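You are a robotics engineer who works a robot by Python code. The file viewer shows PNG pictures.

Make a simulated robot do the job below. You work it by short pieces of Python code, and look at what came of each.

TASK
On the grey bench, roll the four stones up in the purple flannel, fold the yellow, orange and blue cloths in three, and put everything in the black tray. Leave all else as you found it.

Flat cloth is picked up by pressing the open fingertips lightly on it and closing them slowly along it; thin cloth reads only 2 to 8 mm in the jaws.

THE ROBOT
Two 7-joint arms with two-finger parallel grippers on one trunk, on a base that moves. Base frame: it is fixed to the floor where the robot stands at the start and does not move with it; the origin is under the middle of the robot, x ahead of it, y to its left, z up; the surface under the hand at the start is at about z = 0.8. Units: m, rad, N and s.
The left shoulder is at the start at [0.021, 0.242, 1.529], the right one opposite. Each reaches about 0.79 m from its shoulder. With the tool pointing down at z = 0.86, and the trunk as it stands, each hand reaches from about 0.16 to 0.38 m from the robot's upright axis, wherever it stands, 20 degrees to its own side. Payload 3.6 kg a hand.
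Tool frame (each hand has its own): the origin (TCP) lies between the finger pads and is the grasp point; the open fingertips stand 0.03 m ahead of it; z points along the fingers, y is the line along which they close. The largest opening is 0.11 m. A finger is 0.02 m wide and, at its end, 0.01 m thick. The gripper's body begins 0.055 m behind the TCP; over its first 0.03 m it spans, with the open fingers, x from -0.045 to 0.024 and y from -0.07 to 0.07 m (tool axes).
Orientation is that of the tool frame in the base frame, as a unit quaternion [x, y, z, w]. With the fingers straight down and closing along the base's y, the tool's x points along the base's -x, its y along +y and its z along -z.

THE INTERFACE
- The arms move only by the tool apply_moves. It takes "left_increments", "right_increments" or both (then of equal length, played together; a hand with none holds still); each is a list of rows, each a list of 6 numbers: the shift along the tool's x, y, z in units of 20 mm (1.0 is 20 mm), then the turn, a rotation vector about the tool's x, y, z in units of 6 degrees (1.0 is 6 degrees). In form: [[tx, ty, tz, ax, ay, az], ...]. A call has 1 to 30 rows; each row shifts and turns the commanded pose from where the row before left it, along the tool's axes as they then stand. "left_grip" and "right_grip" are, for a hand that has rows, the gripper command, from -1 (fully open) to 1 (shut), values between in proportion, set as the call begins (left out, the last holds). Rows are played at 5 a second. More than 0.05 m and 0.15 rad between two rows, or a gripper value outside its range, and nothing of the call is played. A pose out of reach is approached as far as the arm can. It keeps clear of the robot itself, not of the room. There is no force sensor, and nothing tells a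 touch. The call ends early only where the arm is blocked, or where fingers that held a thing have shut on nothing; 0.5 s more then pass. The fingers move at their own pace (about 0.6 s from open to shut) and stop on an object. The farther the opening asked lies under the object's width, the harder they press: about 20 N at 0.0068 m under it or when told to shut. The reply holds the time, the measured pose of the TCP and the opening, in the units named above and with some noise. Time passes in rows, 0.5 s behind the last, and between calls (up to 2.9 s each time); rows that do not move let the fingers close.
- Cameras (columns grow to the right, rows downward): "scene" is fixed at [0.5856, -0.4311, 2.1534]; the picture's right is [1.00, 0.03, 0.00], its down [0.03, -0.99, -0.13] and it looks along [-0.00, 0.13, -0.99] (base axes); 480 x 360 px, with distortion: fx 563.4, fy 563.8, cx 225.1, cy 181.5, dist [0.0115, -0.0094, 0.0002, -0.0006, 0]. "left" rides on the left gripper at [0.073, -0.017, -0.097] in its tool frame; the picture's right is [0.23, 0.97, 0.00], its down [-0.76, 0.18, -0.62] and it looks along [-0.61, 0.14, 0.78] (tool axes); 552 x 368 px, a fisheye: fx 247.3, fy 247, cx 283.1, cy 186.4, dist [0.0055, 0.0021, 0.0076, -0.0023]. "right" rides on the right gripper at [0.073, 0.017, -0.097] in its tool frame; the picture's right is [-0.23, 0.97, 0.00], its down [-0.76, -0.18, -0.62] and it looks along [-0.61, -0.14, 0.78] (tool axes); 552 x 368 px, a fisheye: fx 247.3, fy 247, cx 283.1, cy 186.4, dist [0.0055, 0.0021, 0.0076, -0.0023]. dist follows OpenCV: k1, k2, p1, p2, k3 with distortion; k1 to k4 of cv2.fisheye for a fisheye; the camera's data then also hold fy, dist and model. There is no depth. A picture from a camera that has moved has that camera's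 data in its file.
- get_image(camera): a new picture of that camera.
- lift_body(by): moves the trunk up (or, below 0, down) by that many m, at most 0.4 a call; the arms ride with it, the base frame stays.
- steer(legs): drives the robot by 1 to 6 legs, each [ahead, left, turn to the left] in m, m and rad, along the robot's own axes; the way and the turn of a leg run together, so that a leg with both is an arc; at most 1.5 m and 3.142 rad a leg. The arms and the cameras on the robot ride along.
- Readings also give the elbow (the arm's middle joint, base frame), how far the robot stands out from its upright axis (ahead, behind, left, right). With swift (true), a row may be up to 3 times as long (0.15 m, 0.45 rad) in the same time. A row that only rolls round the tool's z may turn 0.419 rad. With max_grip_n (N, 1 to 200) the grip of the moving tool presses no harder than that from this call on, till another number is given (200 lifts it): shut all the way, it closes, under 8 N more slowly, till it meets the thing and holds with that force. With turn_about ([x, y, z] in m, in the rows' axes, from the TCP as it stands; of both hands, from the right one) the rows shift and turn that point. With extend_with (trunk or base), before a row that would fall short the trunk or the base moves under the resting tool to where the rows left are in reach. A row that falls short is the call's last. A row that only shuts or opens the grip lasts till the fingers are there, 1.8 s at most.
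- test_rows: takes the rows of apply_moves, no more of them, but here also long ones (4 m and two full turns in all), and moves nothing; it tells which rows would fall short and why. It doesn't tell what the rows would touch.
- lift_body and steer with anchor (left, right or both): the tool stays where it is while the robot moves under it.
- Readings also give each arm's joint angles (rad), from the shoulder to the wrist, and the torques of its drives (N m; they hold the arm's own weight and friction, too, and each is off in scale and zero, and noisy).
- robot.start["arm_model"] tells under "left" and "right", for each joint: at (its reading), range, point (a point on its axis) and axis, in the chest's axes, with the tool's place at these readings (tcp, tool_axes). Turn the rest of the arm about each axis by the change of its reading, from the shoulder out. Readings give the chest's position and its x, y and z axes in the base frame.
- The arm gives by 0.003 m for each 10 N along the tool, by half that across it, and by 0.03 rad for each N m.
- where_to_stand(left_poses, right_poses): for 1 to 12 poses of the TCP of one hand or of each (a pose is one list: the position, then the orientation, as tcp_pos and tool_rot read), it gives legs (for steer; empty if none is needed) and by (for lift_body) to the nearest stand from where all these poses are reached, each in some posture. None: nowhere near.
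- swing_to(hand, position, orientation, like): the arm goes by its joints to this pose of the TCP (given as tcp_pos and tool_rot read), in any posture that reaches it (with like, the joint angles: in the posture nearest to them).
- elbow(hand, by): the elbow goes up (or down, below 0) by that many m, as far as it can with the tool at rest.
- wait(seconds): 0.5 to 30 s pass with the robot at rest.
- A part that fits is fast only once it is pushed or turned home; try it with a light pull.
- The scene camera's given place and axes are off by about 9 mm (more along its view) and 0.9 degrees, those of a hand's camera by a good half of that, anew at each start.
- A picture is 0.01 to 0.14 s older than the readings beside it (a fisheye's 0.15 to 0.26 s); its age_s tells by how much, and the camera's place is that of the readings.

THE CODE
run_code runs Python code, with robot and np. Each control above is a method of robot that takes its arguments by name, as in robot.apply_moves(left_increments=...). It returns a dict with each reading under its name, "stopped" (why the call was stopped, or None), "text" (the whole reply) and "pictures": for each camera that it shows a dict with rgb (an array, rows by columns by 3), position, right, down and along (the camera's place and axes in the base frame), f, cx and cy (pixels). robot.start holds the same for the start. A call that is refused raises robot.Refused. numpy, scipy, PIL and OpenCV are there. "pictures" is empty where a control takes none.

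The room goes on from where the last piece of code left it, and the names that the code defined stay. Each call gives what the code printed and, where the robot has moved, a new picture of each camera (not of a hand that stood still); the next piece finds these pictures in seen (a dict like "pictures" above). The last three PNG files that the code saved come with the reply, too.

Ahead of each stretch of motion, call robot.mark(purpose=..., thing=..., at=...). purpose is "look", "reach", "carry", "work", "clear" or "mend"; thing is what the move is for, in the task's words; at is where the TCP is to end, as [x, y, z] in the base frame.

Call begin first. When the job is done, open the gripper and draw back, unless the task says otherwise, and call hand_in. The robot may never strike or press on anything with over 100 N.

Request:
begin()

```text
The code runs in /workdir/runs/start0.
time_s: 0.0
left_tcp_pos: [0.2843, 0.026, 0.9895]
left_tool_rot: [0.0, 1.0, 0.004, 0.0]
left_finger_gap: 0.11
left_joint angles: [0.063, -0.054, -0.684, 1.449, 0.581, -1.859, 1.278]
left_joint torques: [6.87, -5.67, 0.1, 6.06, 0.02, 0.03, 0.03]
left_elbow: [0.062, 0.206, 1.2208]
right_tcp_pos: [0.359, -0.3128, 1.0385]
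right_tool_rot: [0.0, 1.0, 0.004, 0.003]
right_finger_gap: 0.11
right_joint angles: [0.103, -0.056, 0.29, 1.618, 2.358, 2.087, 2.14]
right_joint torques: [9.99, 1.06, 0.14, 5.14, 0.03, 0.03, 0.0]
right_elbow: [0.0799, -0.233, 1.2221]
trunk travel left (down, up): [-0.642, 0.121]
robot x, y, heading: [0.0071, 0.0018, -0.001]
stands out: [0.41, 0.28, 0.3, 0.38]
chest position: [0.0016, -0.0001, 1.5293]
chest axes: [[1.0, 0.0, -0.0037], [0.0, 1.0, 0.0001], [0.0037, -0.0001, 1.0]]
at 0 s; pictures: scene, right, left
```

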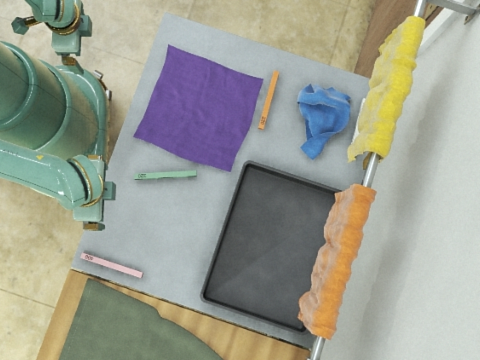

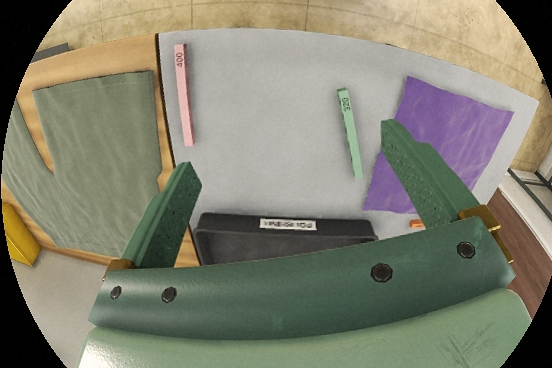

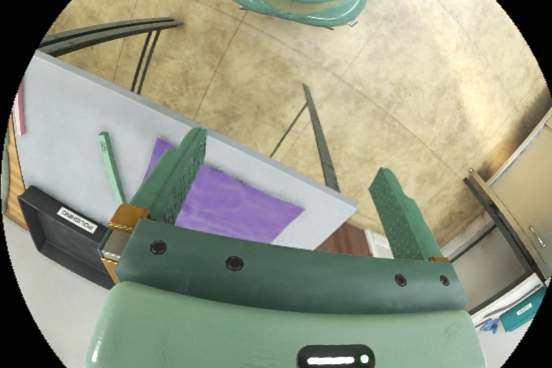

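```python
import numpy as np, cv2
from PIL import Image
st=robot.start
print(st.keys())
for k,v in st.items():
    if k not in('pictures','text'): print(k,v)
P=st['pictures']
for k in P:
    print(k,{a:b for a,b in P[k].items() if a!='rgb'})
def sv(img,name,s=3,box=None):
    im=Image.fromarray(np.asarray(img).astype(np.uint8))
    if box: im=im.crop(box)
    im=im.resize((int(im.width*s),int(im.height*s)),Image.BICUBIC)
    im.save(name)
sv(P['scene']['rgb'],'s.png',3)
sv(P['right']['rgb'],'r.png',2.5)
sv(P['left']['rgb'],'l.png',2.5)
```

```text
dict_keys(['stopped', 'text', 'time_s', 'left_tcp_pos', 'left_tool_rot', 'left_finger_gap', 'left_joint angles', 'left_joint torques', 'left_elbow', 'right_tcp_pos', 'right_tool_rot', 'right_finger_gap', 'right_joint angles', 'right_joint torques', 'right_elbow', 'trunk travel left (down, up)', 'robot x, y, heading', 'stands out', 'chest position', 'chest axes', 'pictures', 'arm_model'])
stopped None
time_s 0.0
left_tcp_pos [0.2843, 0.026, 0.9895]
left_tool_rot [0.0, 1.0, 0.004, 0.0]
left_finger_gap 0.11
left_joint angles [0.063, -0.054, -0.684, 1.449, 0.581, -1.859, 1.278]
left_joint torques [6.87, -5.67, 0.1, 6.06, 0.02, 0.03, 0.03]
left_elbow [0.062, 0.206, 1.2208]
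right_tcp_pos [0.359, -0.3128, 1.0385]
right_tool_rot [0.0, 1.0, 0.004, 0.003]
right_finger_gap 0.11
right_joint angles [0.103, -0.056, 0.29, 1.618, 2.358, 2.087, 2.14]
right_joint torques [9.99, 1.06, 0.14, 5.14, 0.03, 0.03, 0.0]
right_elbow [0.0799, -0.233, 1.2221]
trunk travel left (down, up) [-0.642, 0.121]
robot x, y, heading [0.0071, 0.0018, -0.001]
stands out [0.41, 0.28, 0.3, 0.38]
chest position [0.0016, -0.0001, 1.5293]
chest axes [[1.0, 0.0, -0.0037], [0.0, 1.0, 0.0001], [0.0037, -0.0001, 1.0]]
arm_model {'left': {'at': [0.06318, -0.05445, -0.68399, 1.44932, 0.58102, -1.8593, 1.27741], 'range': [[-1.15192, 2.96706], [-0.40143, 2.56563], [-2.56563, 2.56563], [0.03491, 2.51327], [-2.86234, 2.86234], [-2.86234, 2.86234], [-3.00197, 3.00197]], 'point': [[0.0196, 0.1738, 0.0002], [0.0196, 0.2418, 0.0002], [0.0256, 0.2367, -0.093], [0.0619, 0.2064, -0.3082], [0.1323, 0.1487, -0.3409], [0.2837, 0.0248, -0.3483], [0.2839, 0.0251, -0.4033]], 'axis': [[0.0, -1.0, 0.0001], [0.998, 0.0, 0.0634], [-0.0633, 0.0546, 0.9965], [-0.6333, -0.7739, 0.0021], [-0.7733, 0.6329, 0.0378], [-0.8306, -0.2542, 0.4954], [-0.0038, -0.0063, 1.0]], 'slides': [False, False, False, False, False, False, False], 'tcp': [0.2844, 0.026, -0.5383], 'tool_axes': [[-1.0, -0.0007, -0.0038], [-0.0008, 1.0, 0.0063], [0.0038, 0.0063, -1.0]]}, 'right': {'at': [0.10245, -0.05585, 0.28955, 1.61722, 2.35864, 2.08724, 2.1389], 'range': [[-1.15192, 2.96706], [-0.40143, 2.56563], [-2.56563, 2.56563], [0.03491, 2.51327], [-2.86234, 2.86234], [-2.86234, 2.86234], [-3.00197, 3.00197]], 'point': [[0.0196, -0.1735, 0.0003], [0.0196, -0.2416, 0.0003], [0.0292, -0.2363, -0.0927], [0.0794, -0.2325, -0.3072], [0.1712, -0.2577, -0.3242], [0.357, -0.314, -0.299], [0.3576, -0.3136, -0.354]], 'axis': [[0.0, -1.0, 0.0001], [-0.9947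, 0.0, -0.1025], [0.1023, 0.0558, -0.9932], [-0.2785, -0.9569, -0.0825], [0.9492, -0.2874, 0.1284], [0.7352, 0.4696, -0.4888], [0.0109, 0.0072, -0.9999]], 'slides': [False, False, False, False, False, False, False], 'tcp': [0.3591, -0.3126, -0.489], 'tool_axes': [[-0.9999, -0.0001, -0.0109], [-0.0002, 1.0, 0.0072], [0.0109, 0.0072, -0.9999]]}}
scene {'position': array([ 0.5856, -0.4311,  2.1534]), 'right': array([0.9997, 0.0253, 0.    ]), 'down': array([ 0.0251, -0.9918, -0.1252]), 'along': array([-0.0032,  0.1251, -0.9921]), 'f': 563.4, 'cx': 225.1, 'cy': 181.5, 'fy': 563.8, 'dist': array([ 0.0115, -0.0094,  0.0002, -0.0006,  0.    ]), 'model': 'radial', 'age_s': 0.051}
right {'position': array([ 0.2856, -0.2965,  1.1351]), 'right': array([0.2273, 0.9738, 0.0091]), 'down': array([ 0.757 , -0.1826,  0.6273]), 'along': array([ 0.6125, -0.1357, -0.7787]), 'f': 247.3, 'cx': 283.1, 'cy': 186.4, 'fy': 247.0, 'dist': array([ 0.0055,  0.0021,  0.0076, -0.0023]), 'model': 'fisheye', 'age_s': 0.158}
left {'position': array([0.2104, 0.008 , 1.0868]), 'right': array([-0.2277,  0.9737,  0.0064]), 'down': array([0.7614, 0.1739, 0.6245]), 'along': array([ 0.607 ,  0.1471, -0.7811]), 'f': 247.3, 'cx': 283.1, 'cy': 186.4, 'fy': 247.0, 'dist': array([ 0.0055,  0.0021,  0.0076, -0.0023]), 'model': 'fisheye', 'age_s': 0.193}
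at 0 s; pictures: s.png, r.png, l.png
```

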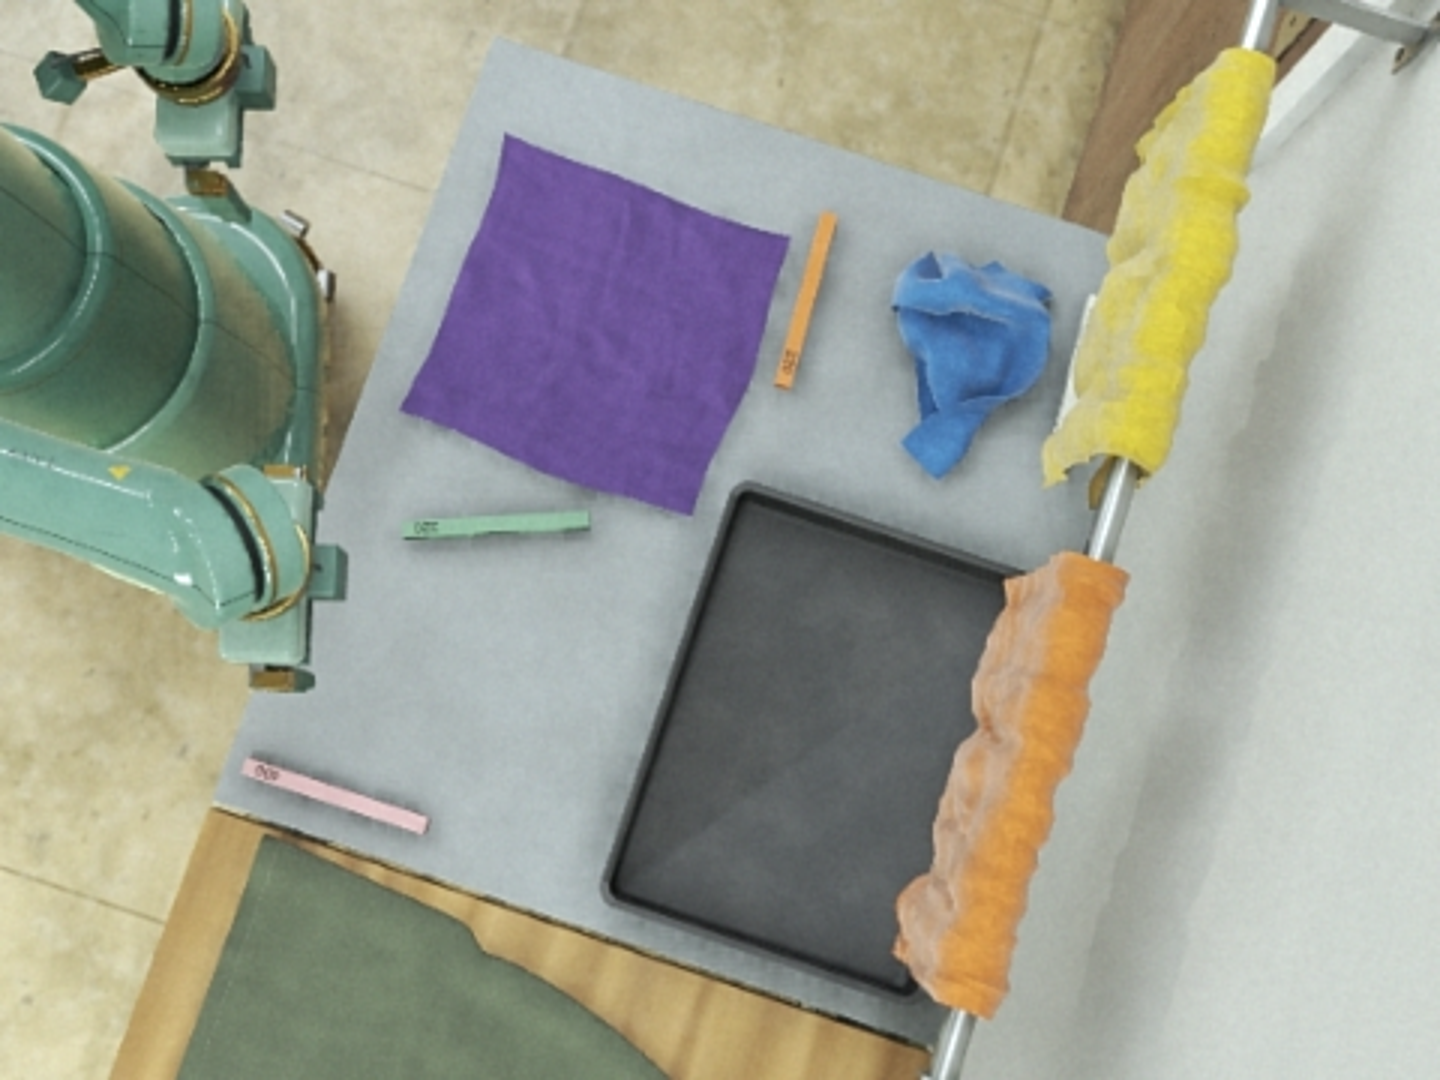

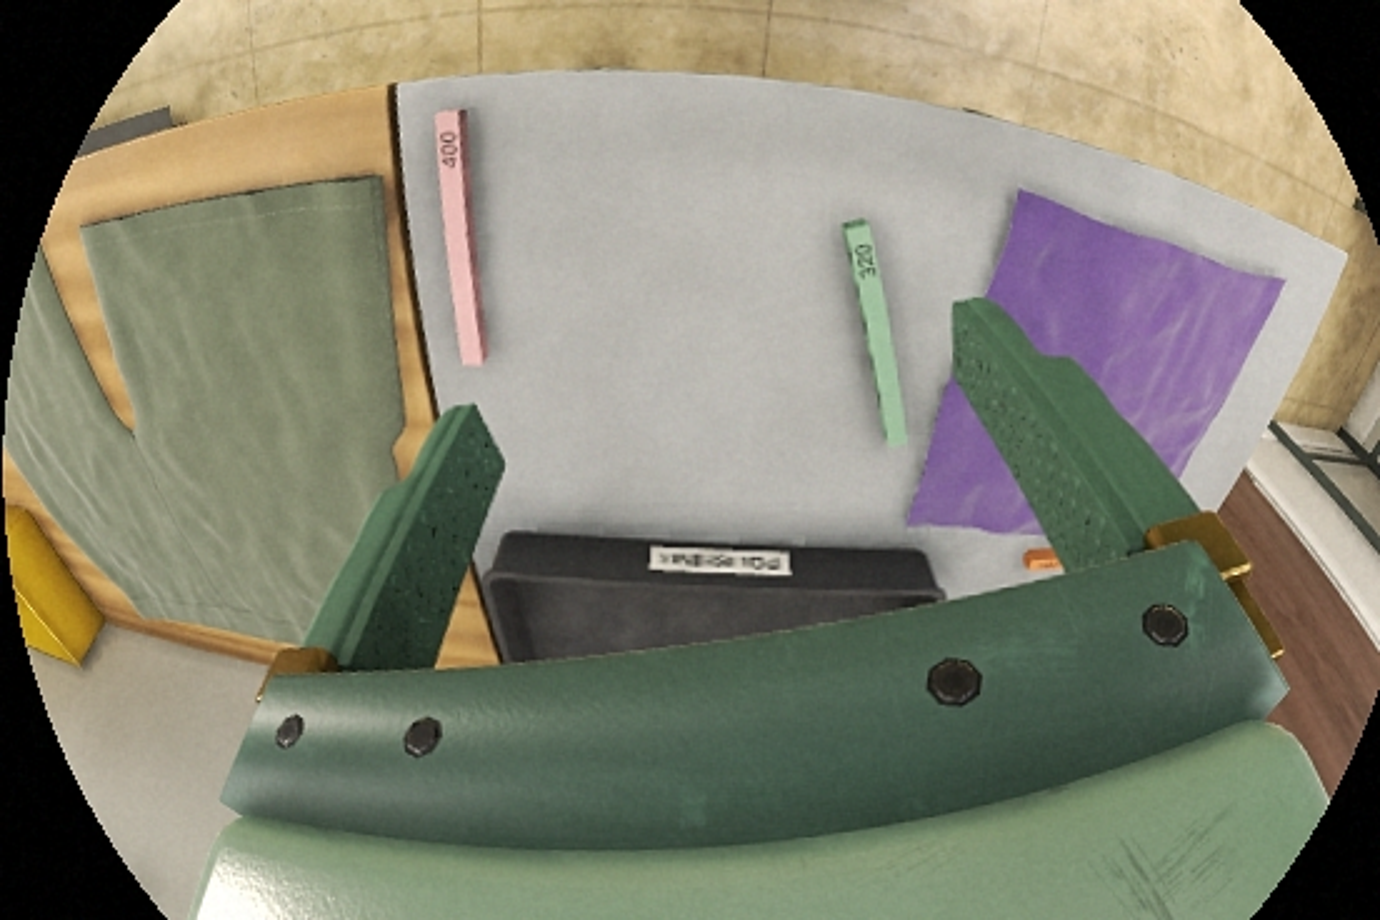

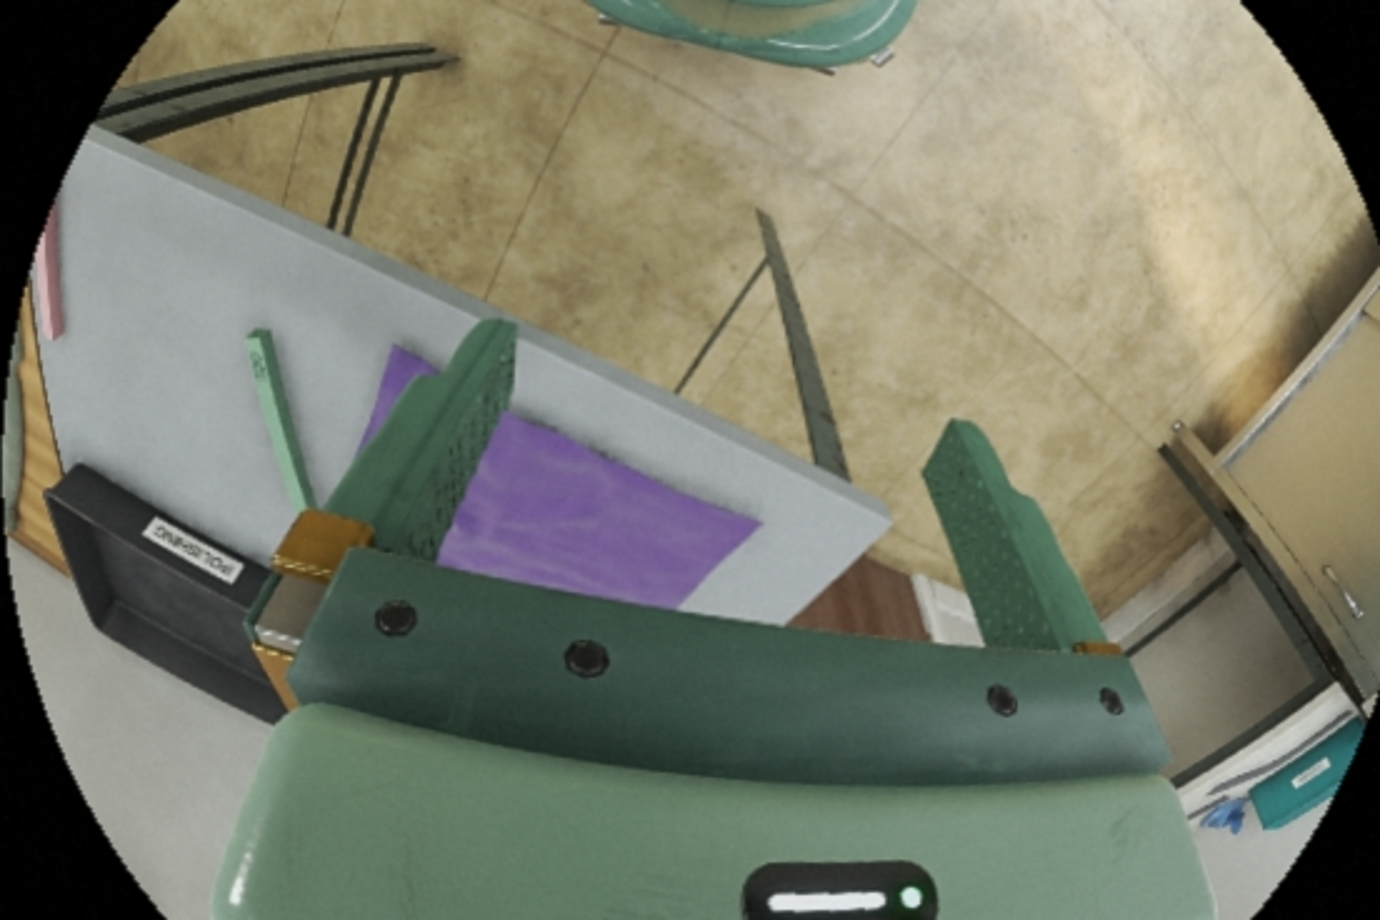

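```python
from scipy.spatial.transform import Rotation as Rot
def ray(c,uv):
    uv=np.atleast_2d(np.array(uv,float))
    K=np.array([[c['f'],0,c['cx']],[0,c.get('fy',c['f']),c['cy']],[0,0,1.]])
    D=np.array(c['dist'],float)
    if c['model']=='fisheye':
        xd=(uv[:,0]-K[0,2])/K[0,0]; yd=(uv[:,1]-K[1,2])/K[1,1]
        td=np.hypot(xd,yd); t=td.copy()
        for _ in range(20):
            t=td/(1+D[0]*t**2+D[1]*t**4+D[2]*t**6+D[3]*t**8)
        s=np.sin(t)/np.maximum(td,1e-9)
        v=np.c_[xd*s,yd*s,np.cos(t)]
    else:
        n=cv2.undistortPoints(uv.reshape(-1,1,2),K,D).reshape(-1,2)
        v=np.c_[n,np.ones(len(n))]
    R=np.c_[c['right'],c['down'],c['along']]
    d=v@R.T
    return d/np.linalg.norm(d,axis=1,keepdims=True)
def proj(c,X):
    X=np.atleast_2d(np.array(X,float))
    R=np.c_[c['right'],c['down'],c['along']]
    v=(X-c['position'])@np.linalg.inv(R).T
    D=np.array(c['dist'],float); fy=c.get('fy',c['f'])
    if c['model']=='fisheye':
        r=np.hypot(v[:,0],v[:,1]); t=np.arctan2(r,v[:,2])
        td=t*(1+D[0]*t**2+D[1]*t**4+D[2]*t**6+D[3]*t**8)
        s=td/np.maximum(r,1e-9)
        return np.c_[c['cx']+c['f']*v[:,0]*s,c['cy']+fy*v[:,1]*s]
    x=v[:,0]/v[:,2];y=v[:,1]/v[:,2];r2=x*x+y*y
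    k=1+D[0]*r2+D[1]*r2**2+D[4]*r2**3
    xd=x*k+2*D[2]*x*y+D[3]*(r2+2*x*x); yd=y*k+D[2]*(r2+2*y*y)+2*D[3]*x*y
    return np.c_[c['cx']+c['f']*xd,c['cy']+fy*yd]
def onz(c,uv,z):
    d=ray(c,uv); t=(z-c['position'][2])/d[:,2]
    return c['position']+d*t[:,None]
def tri(obs):
    A=np.zeros((3,3));b=np.zeros(3)
    ds=[]
    for c,uv in obs:
        d=ray(c,uv)[0];M=np.eye(3)-np.outer(d,d);A+=M;b+=M@c['position'];ds.append((M,c['position']))
    X=np.linalg.solve(A,b)
    return X,[round(float(np.linalg.norm(M@(X-p))),4) for M,p in ds]
def avg(cam,n=6):
    ims=[];c=None
    for i in range(n):
        r=robot.get_image(camera=cam); c=r['pictures'][cam]; ims.append(c['rgb'].astype(float))
    c=dict(c); c['rgb']=np.mean(ims,0).astype(np.uint8); return c
np.set_printoptions(precision=4,suppress=True,linewidth=160)
S0=avg('scene',8);R0=avg('right',6);L0=avg('left',6)
def u(p,s): return (np.array(p,float)+0.5)/s-0.5
pts={'purNL':((505,133),(1285,280),(762,523)),'purNR':((400,409),(1019,189),(393,344)),'purFR':((692,516),(907,525),None),
'benchNL':((497,38),(1348,255),(892,516)),'benchNR':((213,803),(397,84),(90,127)),'pinkN':((246,764),(450,112),None),'pinkF':((427,824),(472,360),None),'greenN':((403,528),(853,226),(258,334))}
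for k,(a,b,c) in pts.items():
    o=[(S0,u(a,3)),(R0,u(b,2.5))]
    print(k,'S+R',tri(o), 'R+L',tri([(R0,u(b,2.5)),(L0,u(c,2.5))]) if c else None,'S+L',tri([(S0,u(a,3)),(L0,u(c,2.5))]) if c else None)
sv(S0['rgb'],'s.png',6,(270,0,480,200))
sv(S0['rgb'],'s2.png',6,(270,160,480,360))
```

```text
purNL S+R (array([0.4405, 0.0576, 0.853 ]), [0.0055, 0.0055]) R+L (array([0.4661, 0.1044, 0.8086]), [0.0023, 0.0023]) S+L (array([0.4341, 0.0811, 0.8358]), [0.0122, 0.0122])
purNR S+R (array([ 0.3665, -0.1699,  0.8756]), [0.0004, 0.0004]) R+L (array([ 0.3907, -0.1318,  0.7956]), [0.0009, 0.0009]) S+L (array([ 0.3679, -0.1405,  0.8086]), [0.0202, 0.0202])
purFR S+R (array([ 0.5924, -0.2353,  0.8473]), [0.0076, 0.0076]) R+L None S+L None
benchNL S+R (array([0.4303, 0.1416, 0.8429]), [0.0056, 0.0056]) R+L (array([0.4501, 0.1906, 0.8025]), [0.0043, 0.0043]) S+L (array([0.4217, 0.1608, 0.8287]), [0.0088, 0.0088])
benchNR S+R (array([ 0.2348, -0.4691,  0.793 ]), [0.0169, 0.0169]) R+L (array([ 0.2622, -0.4957,  0.7002]), [0.0227, 0.0227]) S+L (array([ 0.2413, -0.4632,  0.7347]), [0.0397, 0.0397])
pinkN S+R (array([ 0.2648, -0.4352,  0.8207]), [0.0167, 0.0167]) R+L None S+L None
pinkF S+R (array([ 0.4047, -0.4749,  0.8342]), [0.0143, 0.0143]) R+L None S+L None
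greenN S+R (array([ 0.3727, -0.2566,  0.8791]), [0.0056, 0.0056]) R+L (array([ 0.4019, -0.2353,  0.7893]), [0.0011, 0.0011]) S+L (array([ 0.3767, -0.2387,  0.8026]), [0.021, 0.021])
at 0 s; pictures: s.png, s2.png
```

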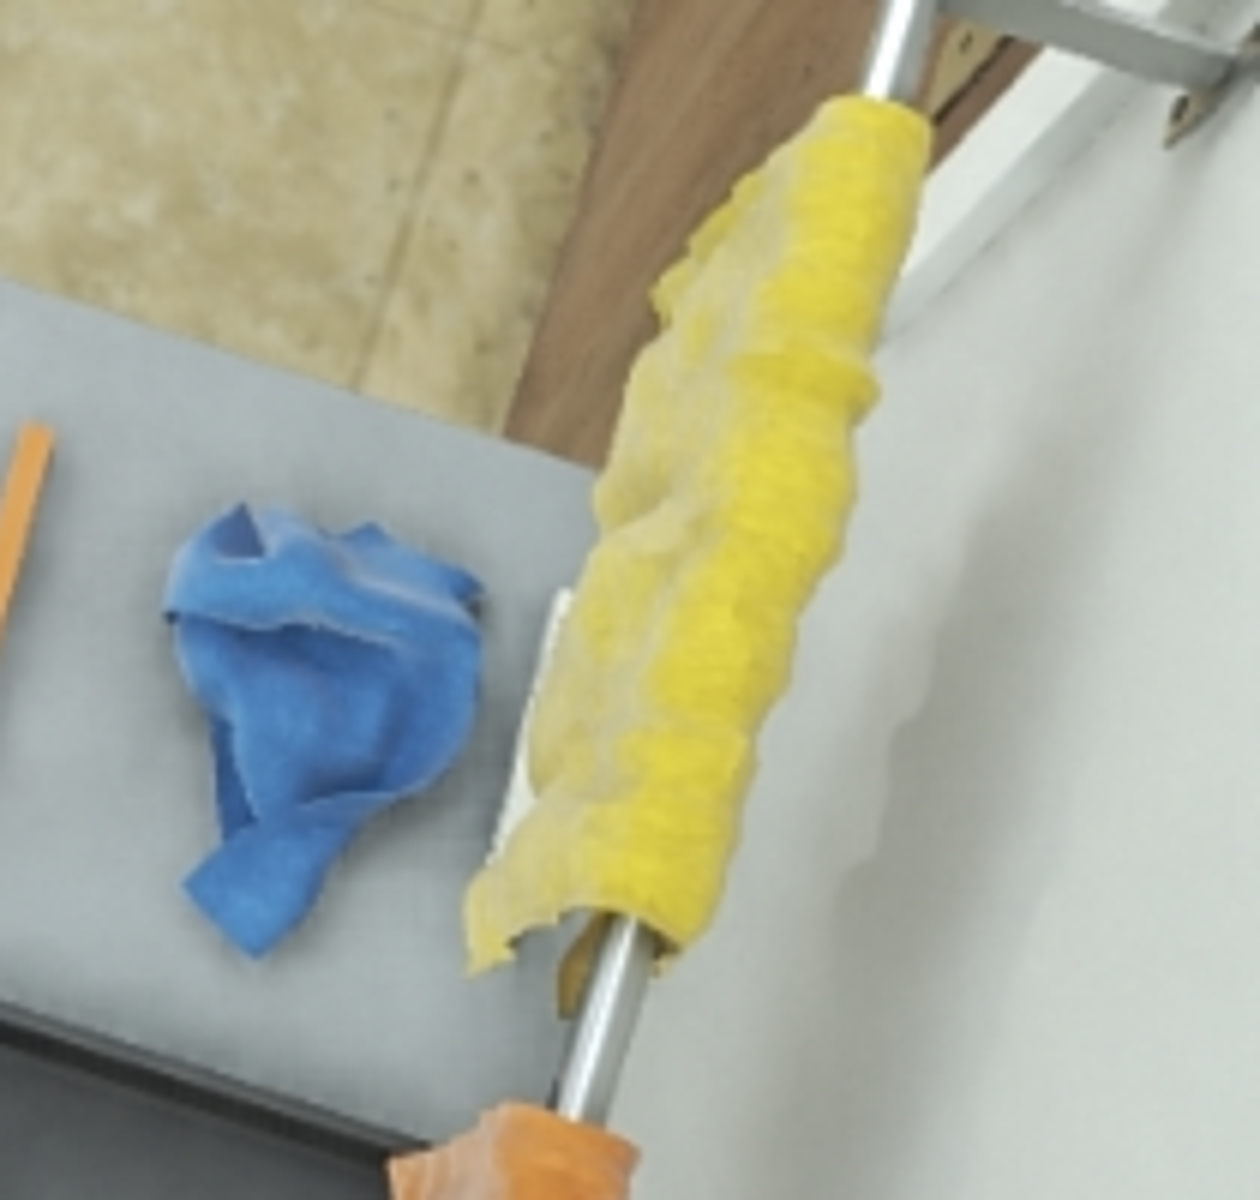

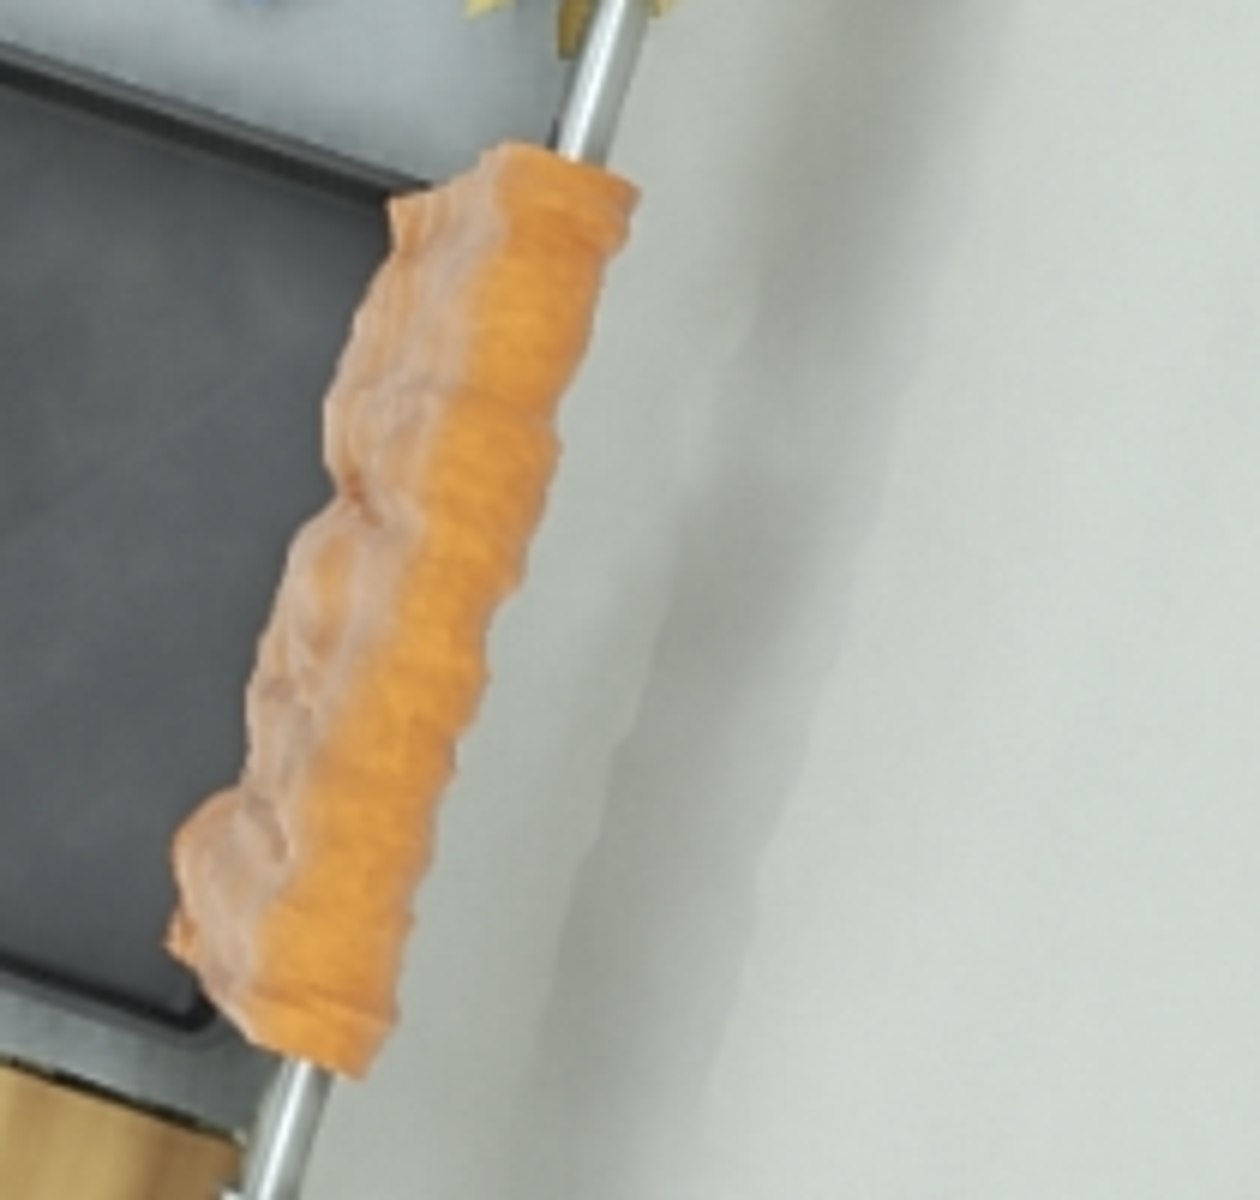

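```python
def ortho(c,z,xr,yr,res=0.001,O=(0,0),th=0.,grid=0.05):
    # picture: up = +a (ahead), left = +b ; frame rotated by th about O
    a=np.arange(xr[1],xr[0],-res); b=np.arange(yr[1],yr[0],-res)
    A,B=np.meshgrid(a,b,indexing='ij')
    X=O[0]+A*np.cos(th)-B*np.sin(th); Y=O[1]+A*np.sin(th)+B*np.cos(th)
    uv=proj(c,np.c_[X.ravel(),Y.ravel(),np.full(X.size,z)])
    m=cv2.remap(np.ascontiguousarray(c['rgb']),uv[:,0].reshape(X.shape).astype(np.float32),uv[:,1].reshape(X.shape).astype(np.float32),cv2.INTER_CUBIC)
    if grid:
        ov=m.copy()
        for g in np.arange(np.ceil(xr[0]/grid)*grid,xr[1],grid):
            r=int(round((xr[1]-g)/res)); cv2.line(ov,(0,r),(m.shape[1],r),(255,255,255),1)
        for g in np.arange(np.ceil(yr[0]/grid)*grid,yr[1],grid):
            r=int(round((yr[1]-g)/res)); cv2.line(ov,(r,0),(r,m.shape[0]),(255,255,255),1)
        m=(0.72*m+0.28*ov).astype(np.uint8)
        for g in np.arange(np.ceil(xr[0]/grid)*grid,xr[1],grid):
            r=int(round((xr[1]-g)/res)); cv2.putText(m,'%.2f'%g,(2,r-2),0,0.4,(255,0,0),1)
        for g in np.arange(np.ceil(yr[0]/grid)*grid,yr[1],grid):
            r=int(round((yr[1]-g)/res)); cv2.putText(m,'%.2f'%g,(r-16,12),0,0.4,(255,0,0),1)
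    return m
for n,c in(('s',S0),('r',R0),('l',L0)):
    Image.fromarray(ortho(c,0.8,(0.15,1.05),(-0.75,0.3))).save(n+'.png')
for k,(a,b,c) in pts.items():
    print(k,onz(S0,u(a,3),0.8)[0],onz(R0,u(b,2.5),0.8)[0],onz(L0,u(c,2.5),0.8)[0] if c else None)
```

```text
purNL [0.4301 0.0816 0.8   ] [0.4734 0.1177 0.8   ] [0.4709 0.1062 0.8   ]
purNR [ 0.3533 -0.1541  0.8   ] [ 0.3903 -0.1335  0.8   ] [ 0.3869 -0.1298  0.8   ]
purFR [ 0.5933 -0.2361  0.8   ] [ 0.6433 -0.2162  0.8   ] None
benchNL [0.4203 0.164  0.8   ] [0.4557 0.1998 0.8   ] [0.4468 0.1892 0.8   ]
benchNR [ 0.2202 -0.4747  0.8   ] [ 0.2513 -0.4579  0.8   ] [ 0.2634 -0.3546  0.8   ]
pinkN [ 0.2445 -0.4436  0.8   ] [ 0.2786 -0.434   0.8   ] None
pinkF [ 0.39  -0.487  0.8  ] [ 0.4279 -0.4823  0.8   ] None
greenN [ 0.3602 -0.2518  0.8   ] [ 0.3994 -0.2368  0.8   ] [ 0.3938 -0.2265  0.8   ]
at 0 s; pictures: s.png, r.png, l.png
```

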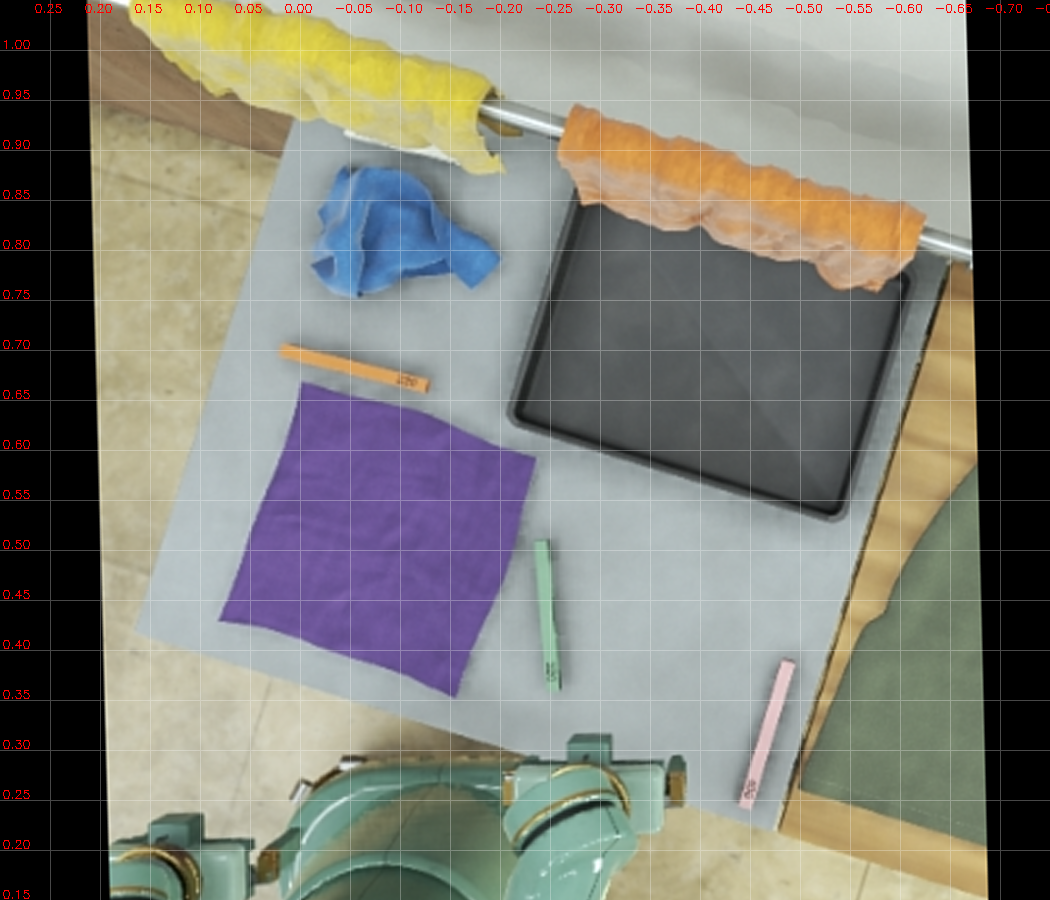

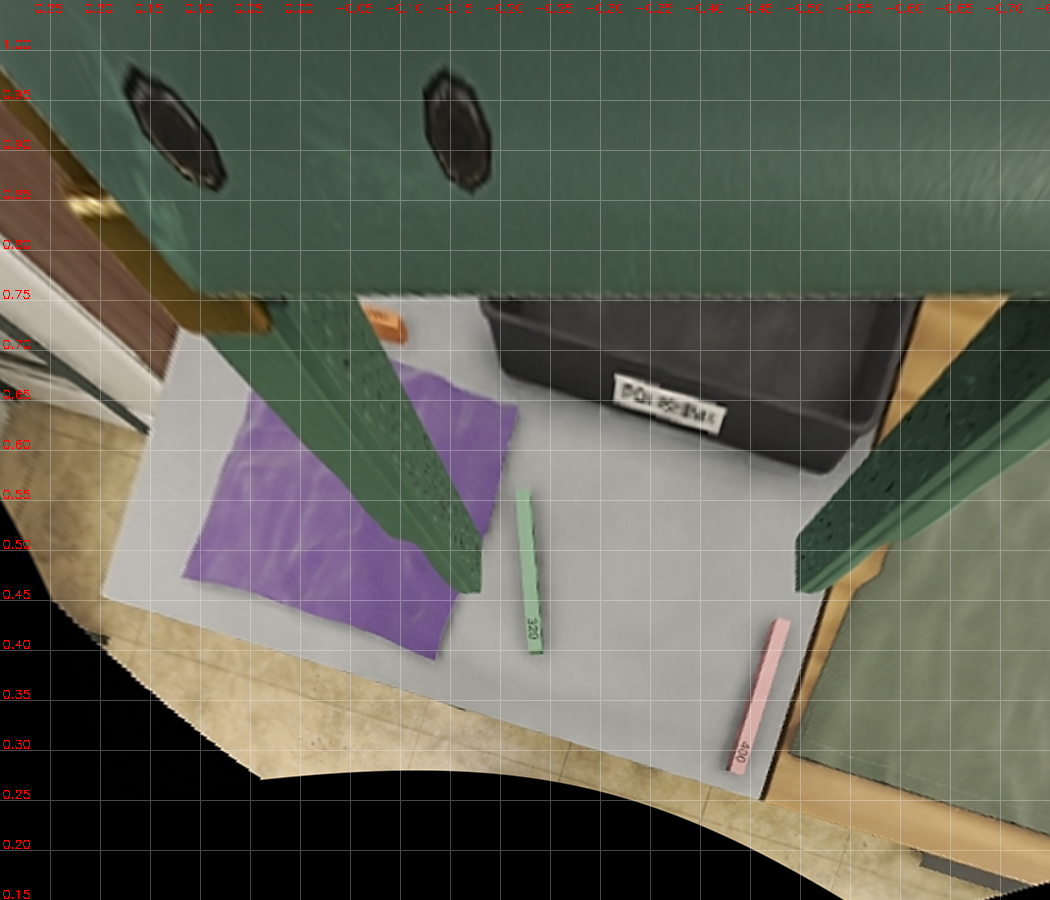

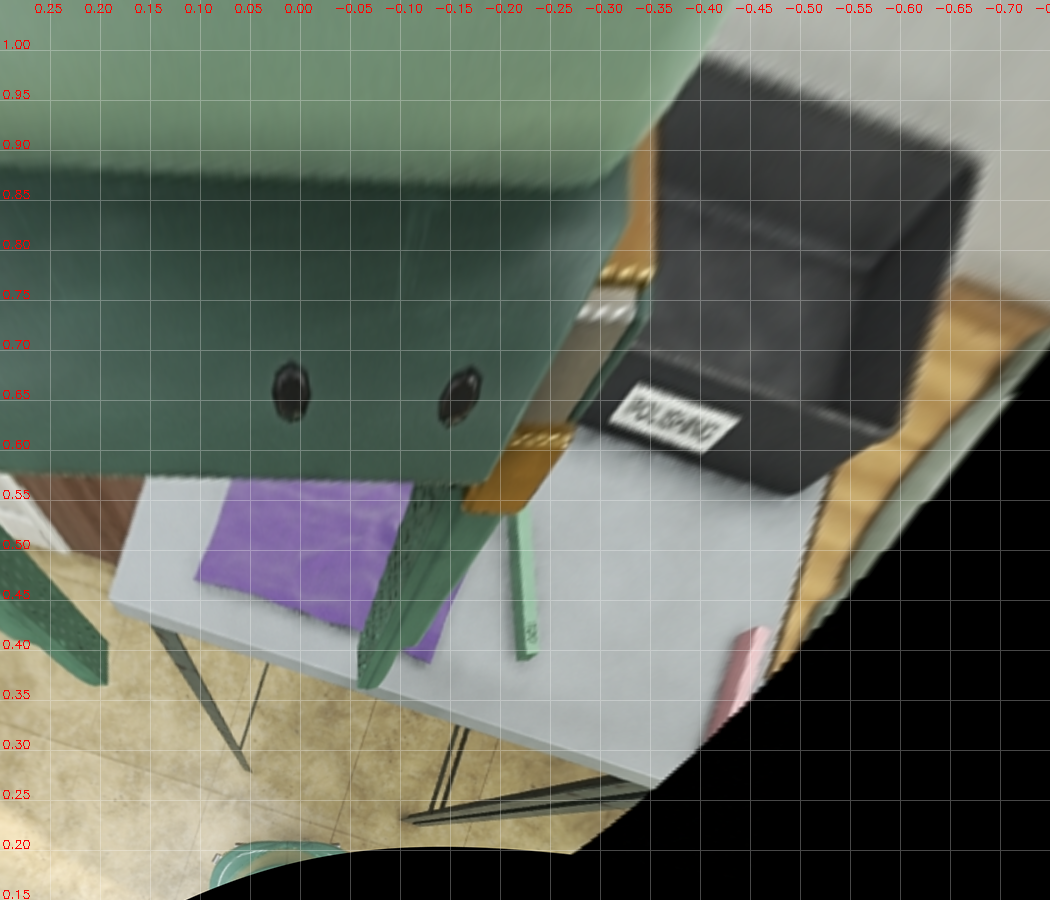

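```python
import time
TH=np.radians(-16.8); O=np.array([0.352,-0.132,0.])
RB=Rot.from_euler('z',TH).as_matrix()
def W(p): return O+RB@np.array(p,float)
def Bn(p): return (np.array(p,float)-O)@RB
RD=np.array([[-1,0,0],[0,1,0],[0,0,-1.]])
def Rdown(yaw=0.): return RB@Rot.from_euler('z',yaw,degrees=True).as_matrix()@RD
def pose(p,R): return list(W(p))+list(Rot.from_matrix(R).as_quat())
for name,L,Rr in [('front',[pose((0.05,0.25,0.84),Rdown()),pose((0.3,0.25,0.84),Rdown())],[pose((0.05,0.02,0.84),Rdown()),pose((0.3,0.02,0.84),Rdown()),pose((0.1,-0.3,0.84),Rdown())]),
  ('white',[pose((0.52,0.2,0.84),Rdown(-90))],None),
  ('tray',[pose((0.42,-0.03,0.85),Rdown())],[pose((0.42,-0.27,0.85),Rdown())])]:
    kw={'left_poses':L}
    if Rr: kw['right_poses']=Rr
    try:
        r=robot.where_to_stand(**kw); print(name,r['text'])
    except Exception as e: print(name,e)
print([a for a in dir(robot) if not a.startswith('_')])
sv(S0['rgb'],'s.png',6,(0,0,160,260))
```

```text
front legs: [[0.075, 0.075, 0.0], [0.0, 0.0, -0.262]]
by: -0.6
white legs: [[0.225, -0.075, 0.0], [0.0, 0.0, -1.047]]
by: -0.4
tray legs: [[0.225, -0.15, 0.0], [0.0, 0.0, -0.262]]
by: -0.4
['Refused', 'start']
at 0 s; pictures: scene, s.png
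```

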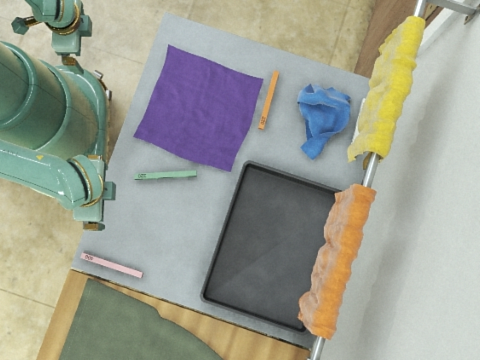

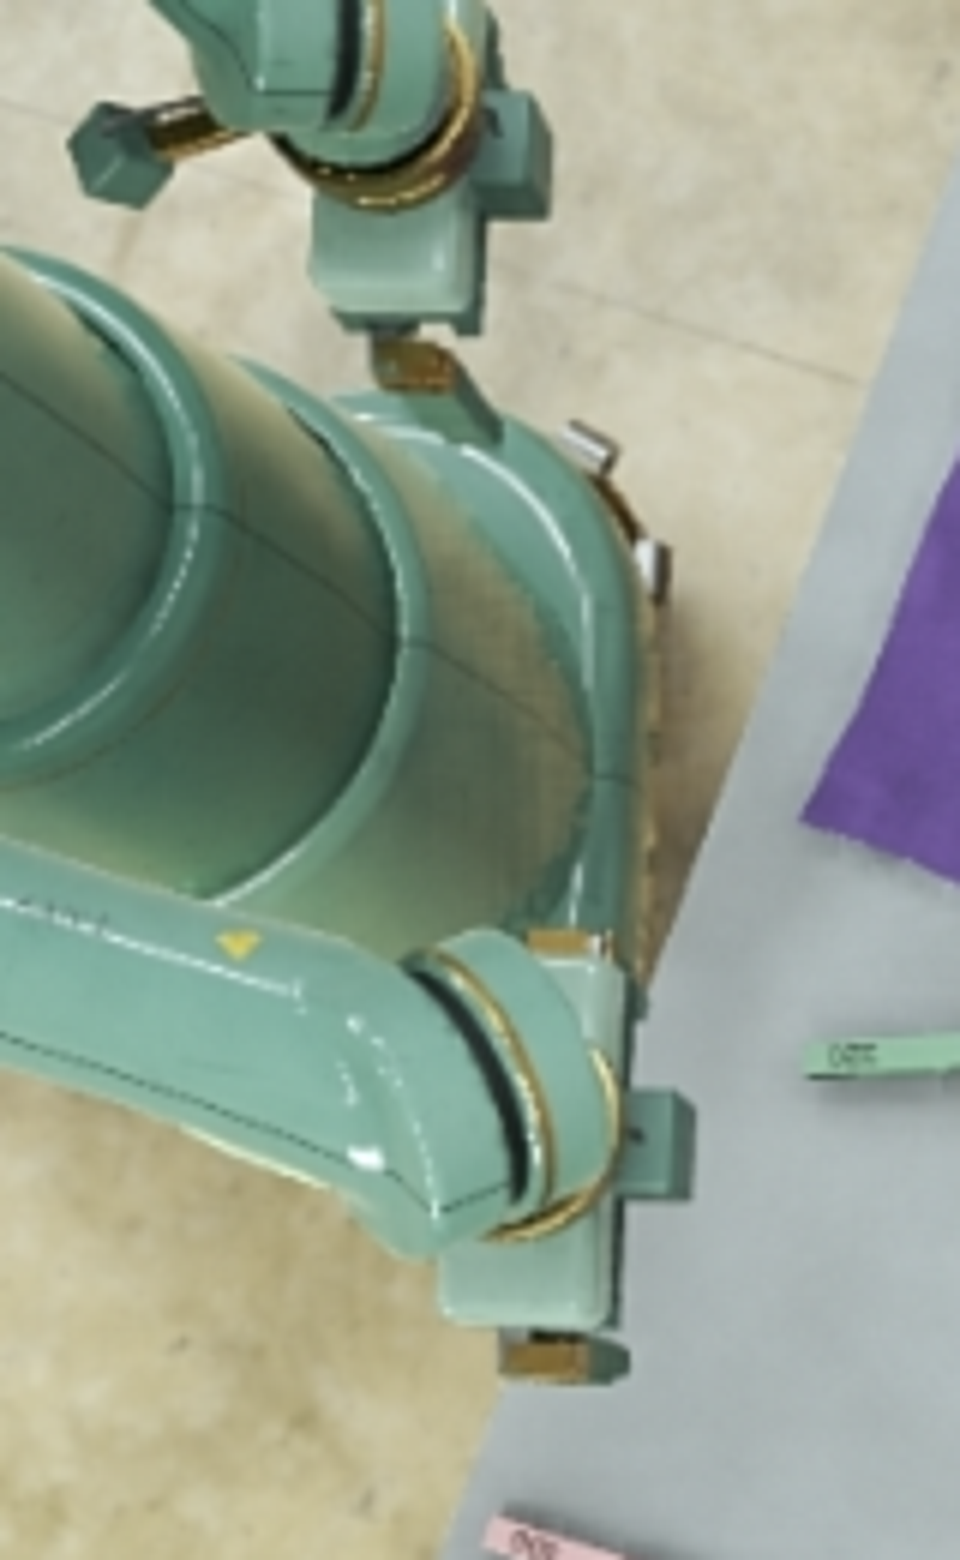

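```python
for n,p in [('FLfoot',(760,210)),('FRfoot',(435,48)),('neighfoot',(457,60))]:
    print(n,Bn(onz(L0,u(p,2.5),0.0)[0]))
for z in (0.1,0.15,0.2):
    print(z,Bn(onz(L0,u((770,258),2.5),z)[0]),Bn(onz(L0,u((678,392),2.5),z)[0]),Bn(onz(L0,u((398,76),2.5),z)[0]))
for z in (0.05,0.15,0.25,0.3):
    print('base',z,onz(L0,[u(p,2.5) for p in[(600,20),(700,45),(820,68),(885,58),(912,10)]],z)[:,:2].round(3).tolist())
print(Bn([0,0,0]))
sv(L0['rgb'],'l.png',4,(0,0,380,220))
sv(L0['rgb'],'l2.png',5,(330,100,552,368))
```

```text
FLfoot [0.0238 0.3215 0.    ]
FRfoot [ 0.0133 -0.326   0.    ]
neighfoot [ 0.0189 -0.2783  0.    ]
0.1 [0.0681 0.3592 0.1   ] [0.3772 0.3535 0.1   ] [ 0.0604 -0.331   0.1   ]
0.15 [0.0558 0.3458 0.15  ] [0.3492 0.3403 0.15  ] [ 0.0484 -0.3095  0.15  ]
0.2 [0.0434 0.3323 0.2   ] [0.3212 0.3271 0.2   ] [ 0.0365 -0.288   0.2   ]
base 0.05 [[0.194, -0.161], [0.206, 0.0], [0.194, 0.191], [0.144, 0.287], [0.05, 0.305]]
base 0.15 [[0.196, -0.144], [0.206, 0.001], [0.195, 0.174], [0.15, 0.26], [0.065, 0.277]]
base 0.25 [[0.197, -0.128], [0.207, 0.002], [0.197, 0.156], [0.157, 0.233], [0.081, 0.248]]
base 0.3 [[0.198, -0.12], [0.207, 0.002], [0.198, 0.147], [0.16, 0.22], [0.089, 0.234]]
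[-0.3751  0.0246  0.    ]
at 0 s; pictures: l.png, l2.png
```

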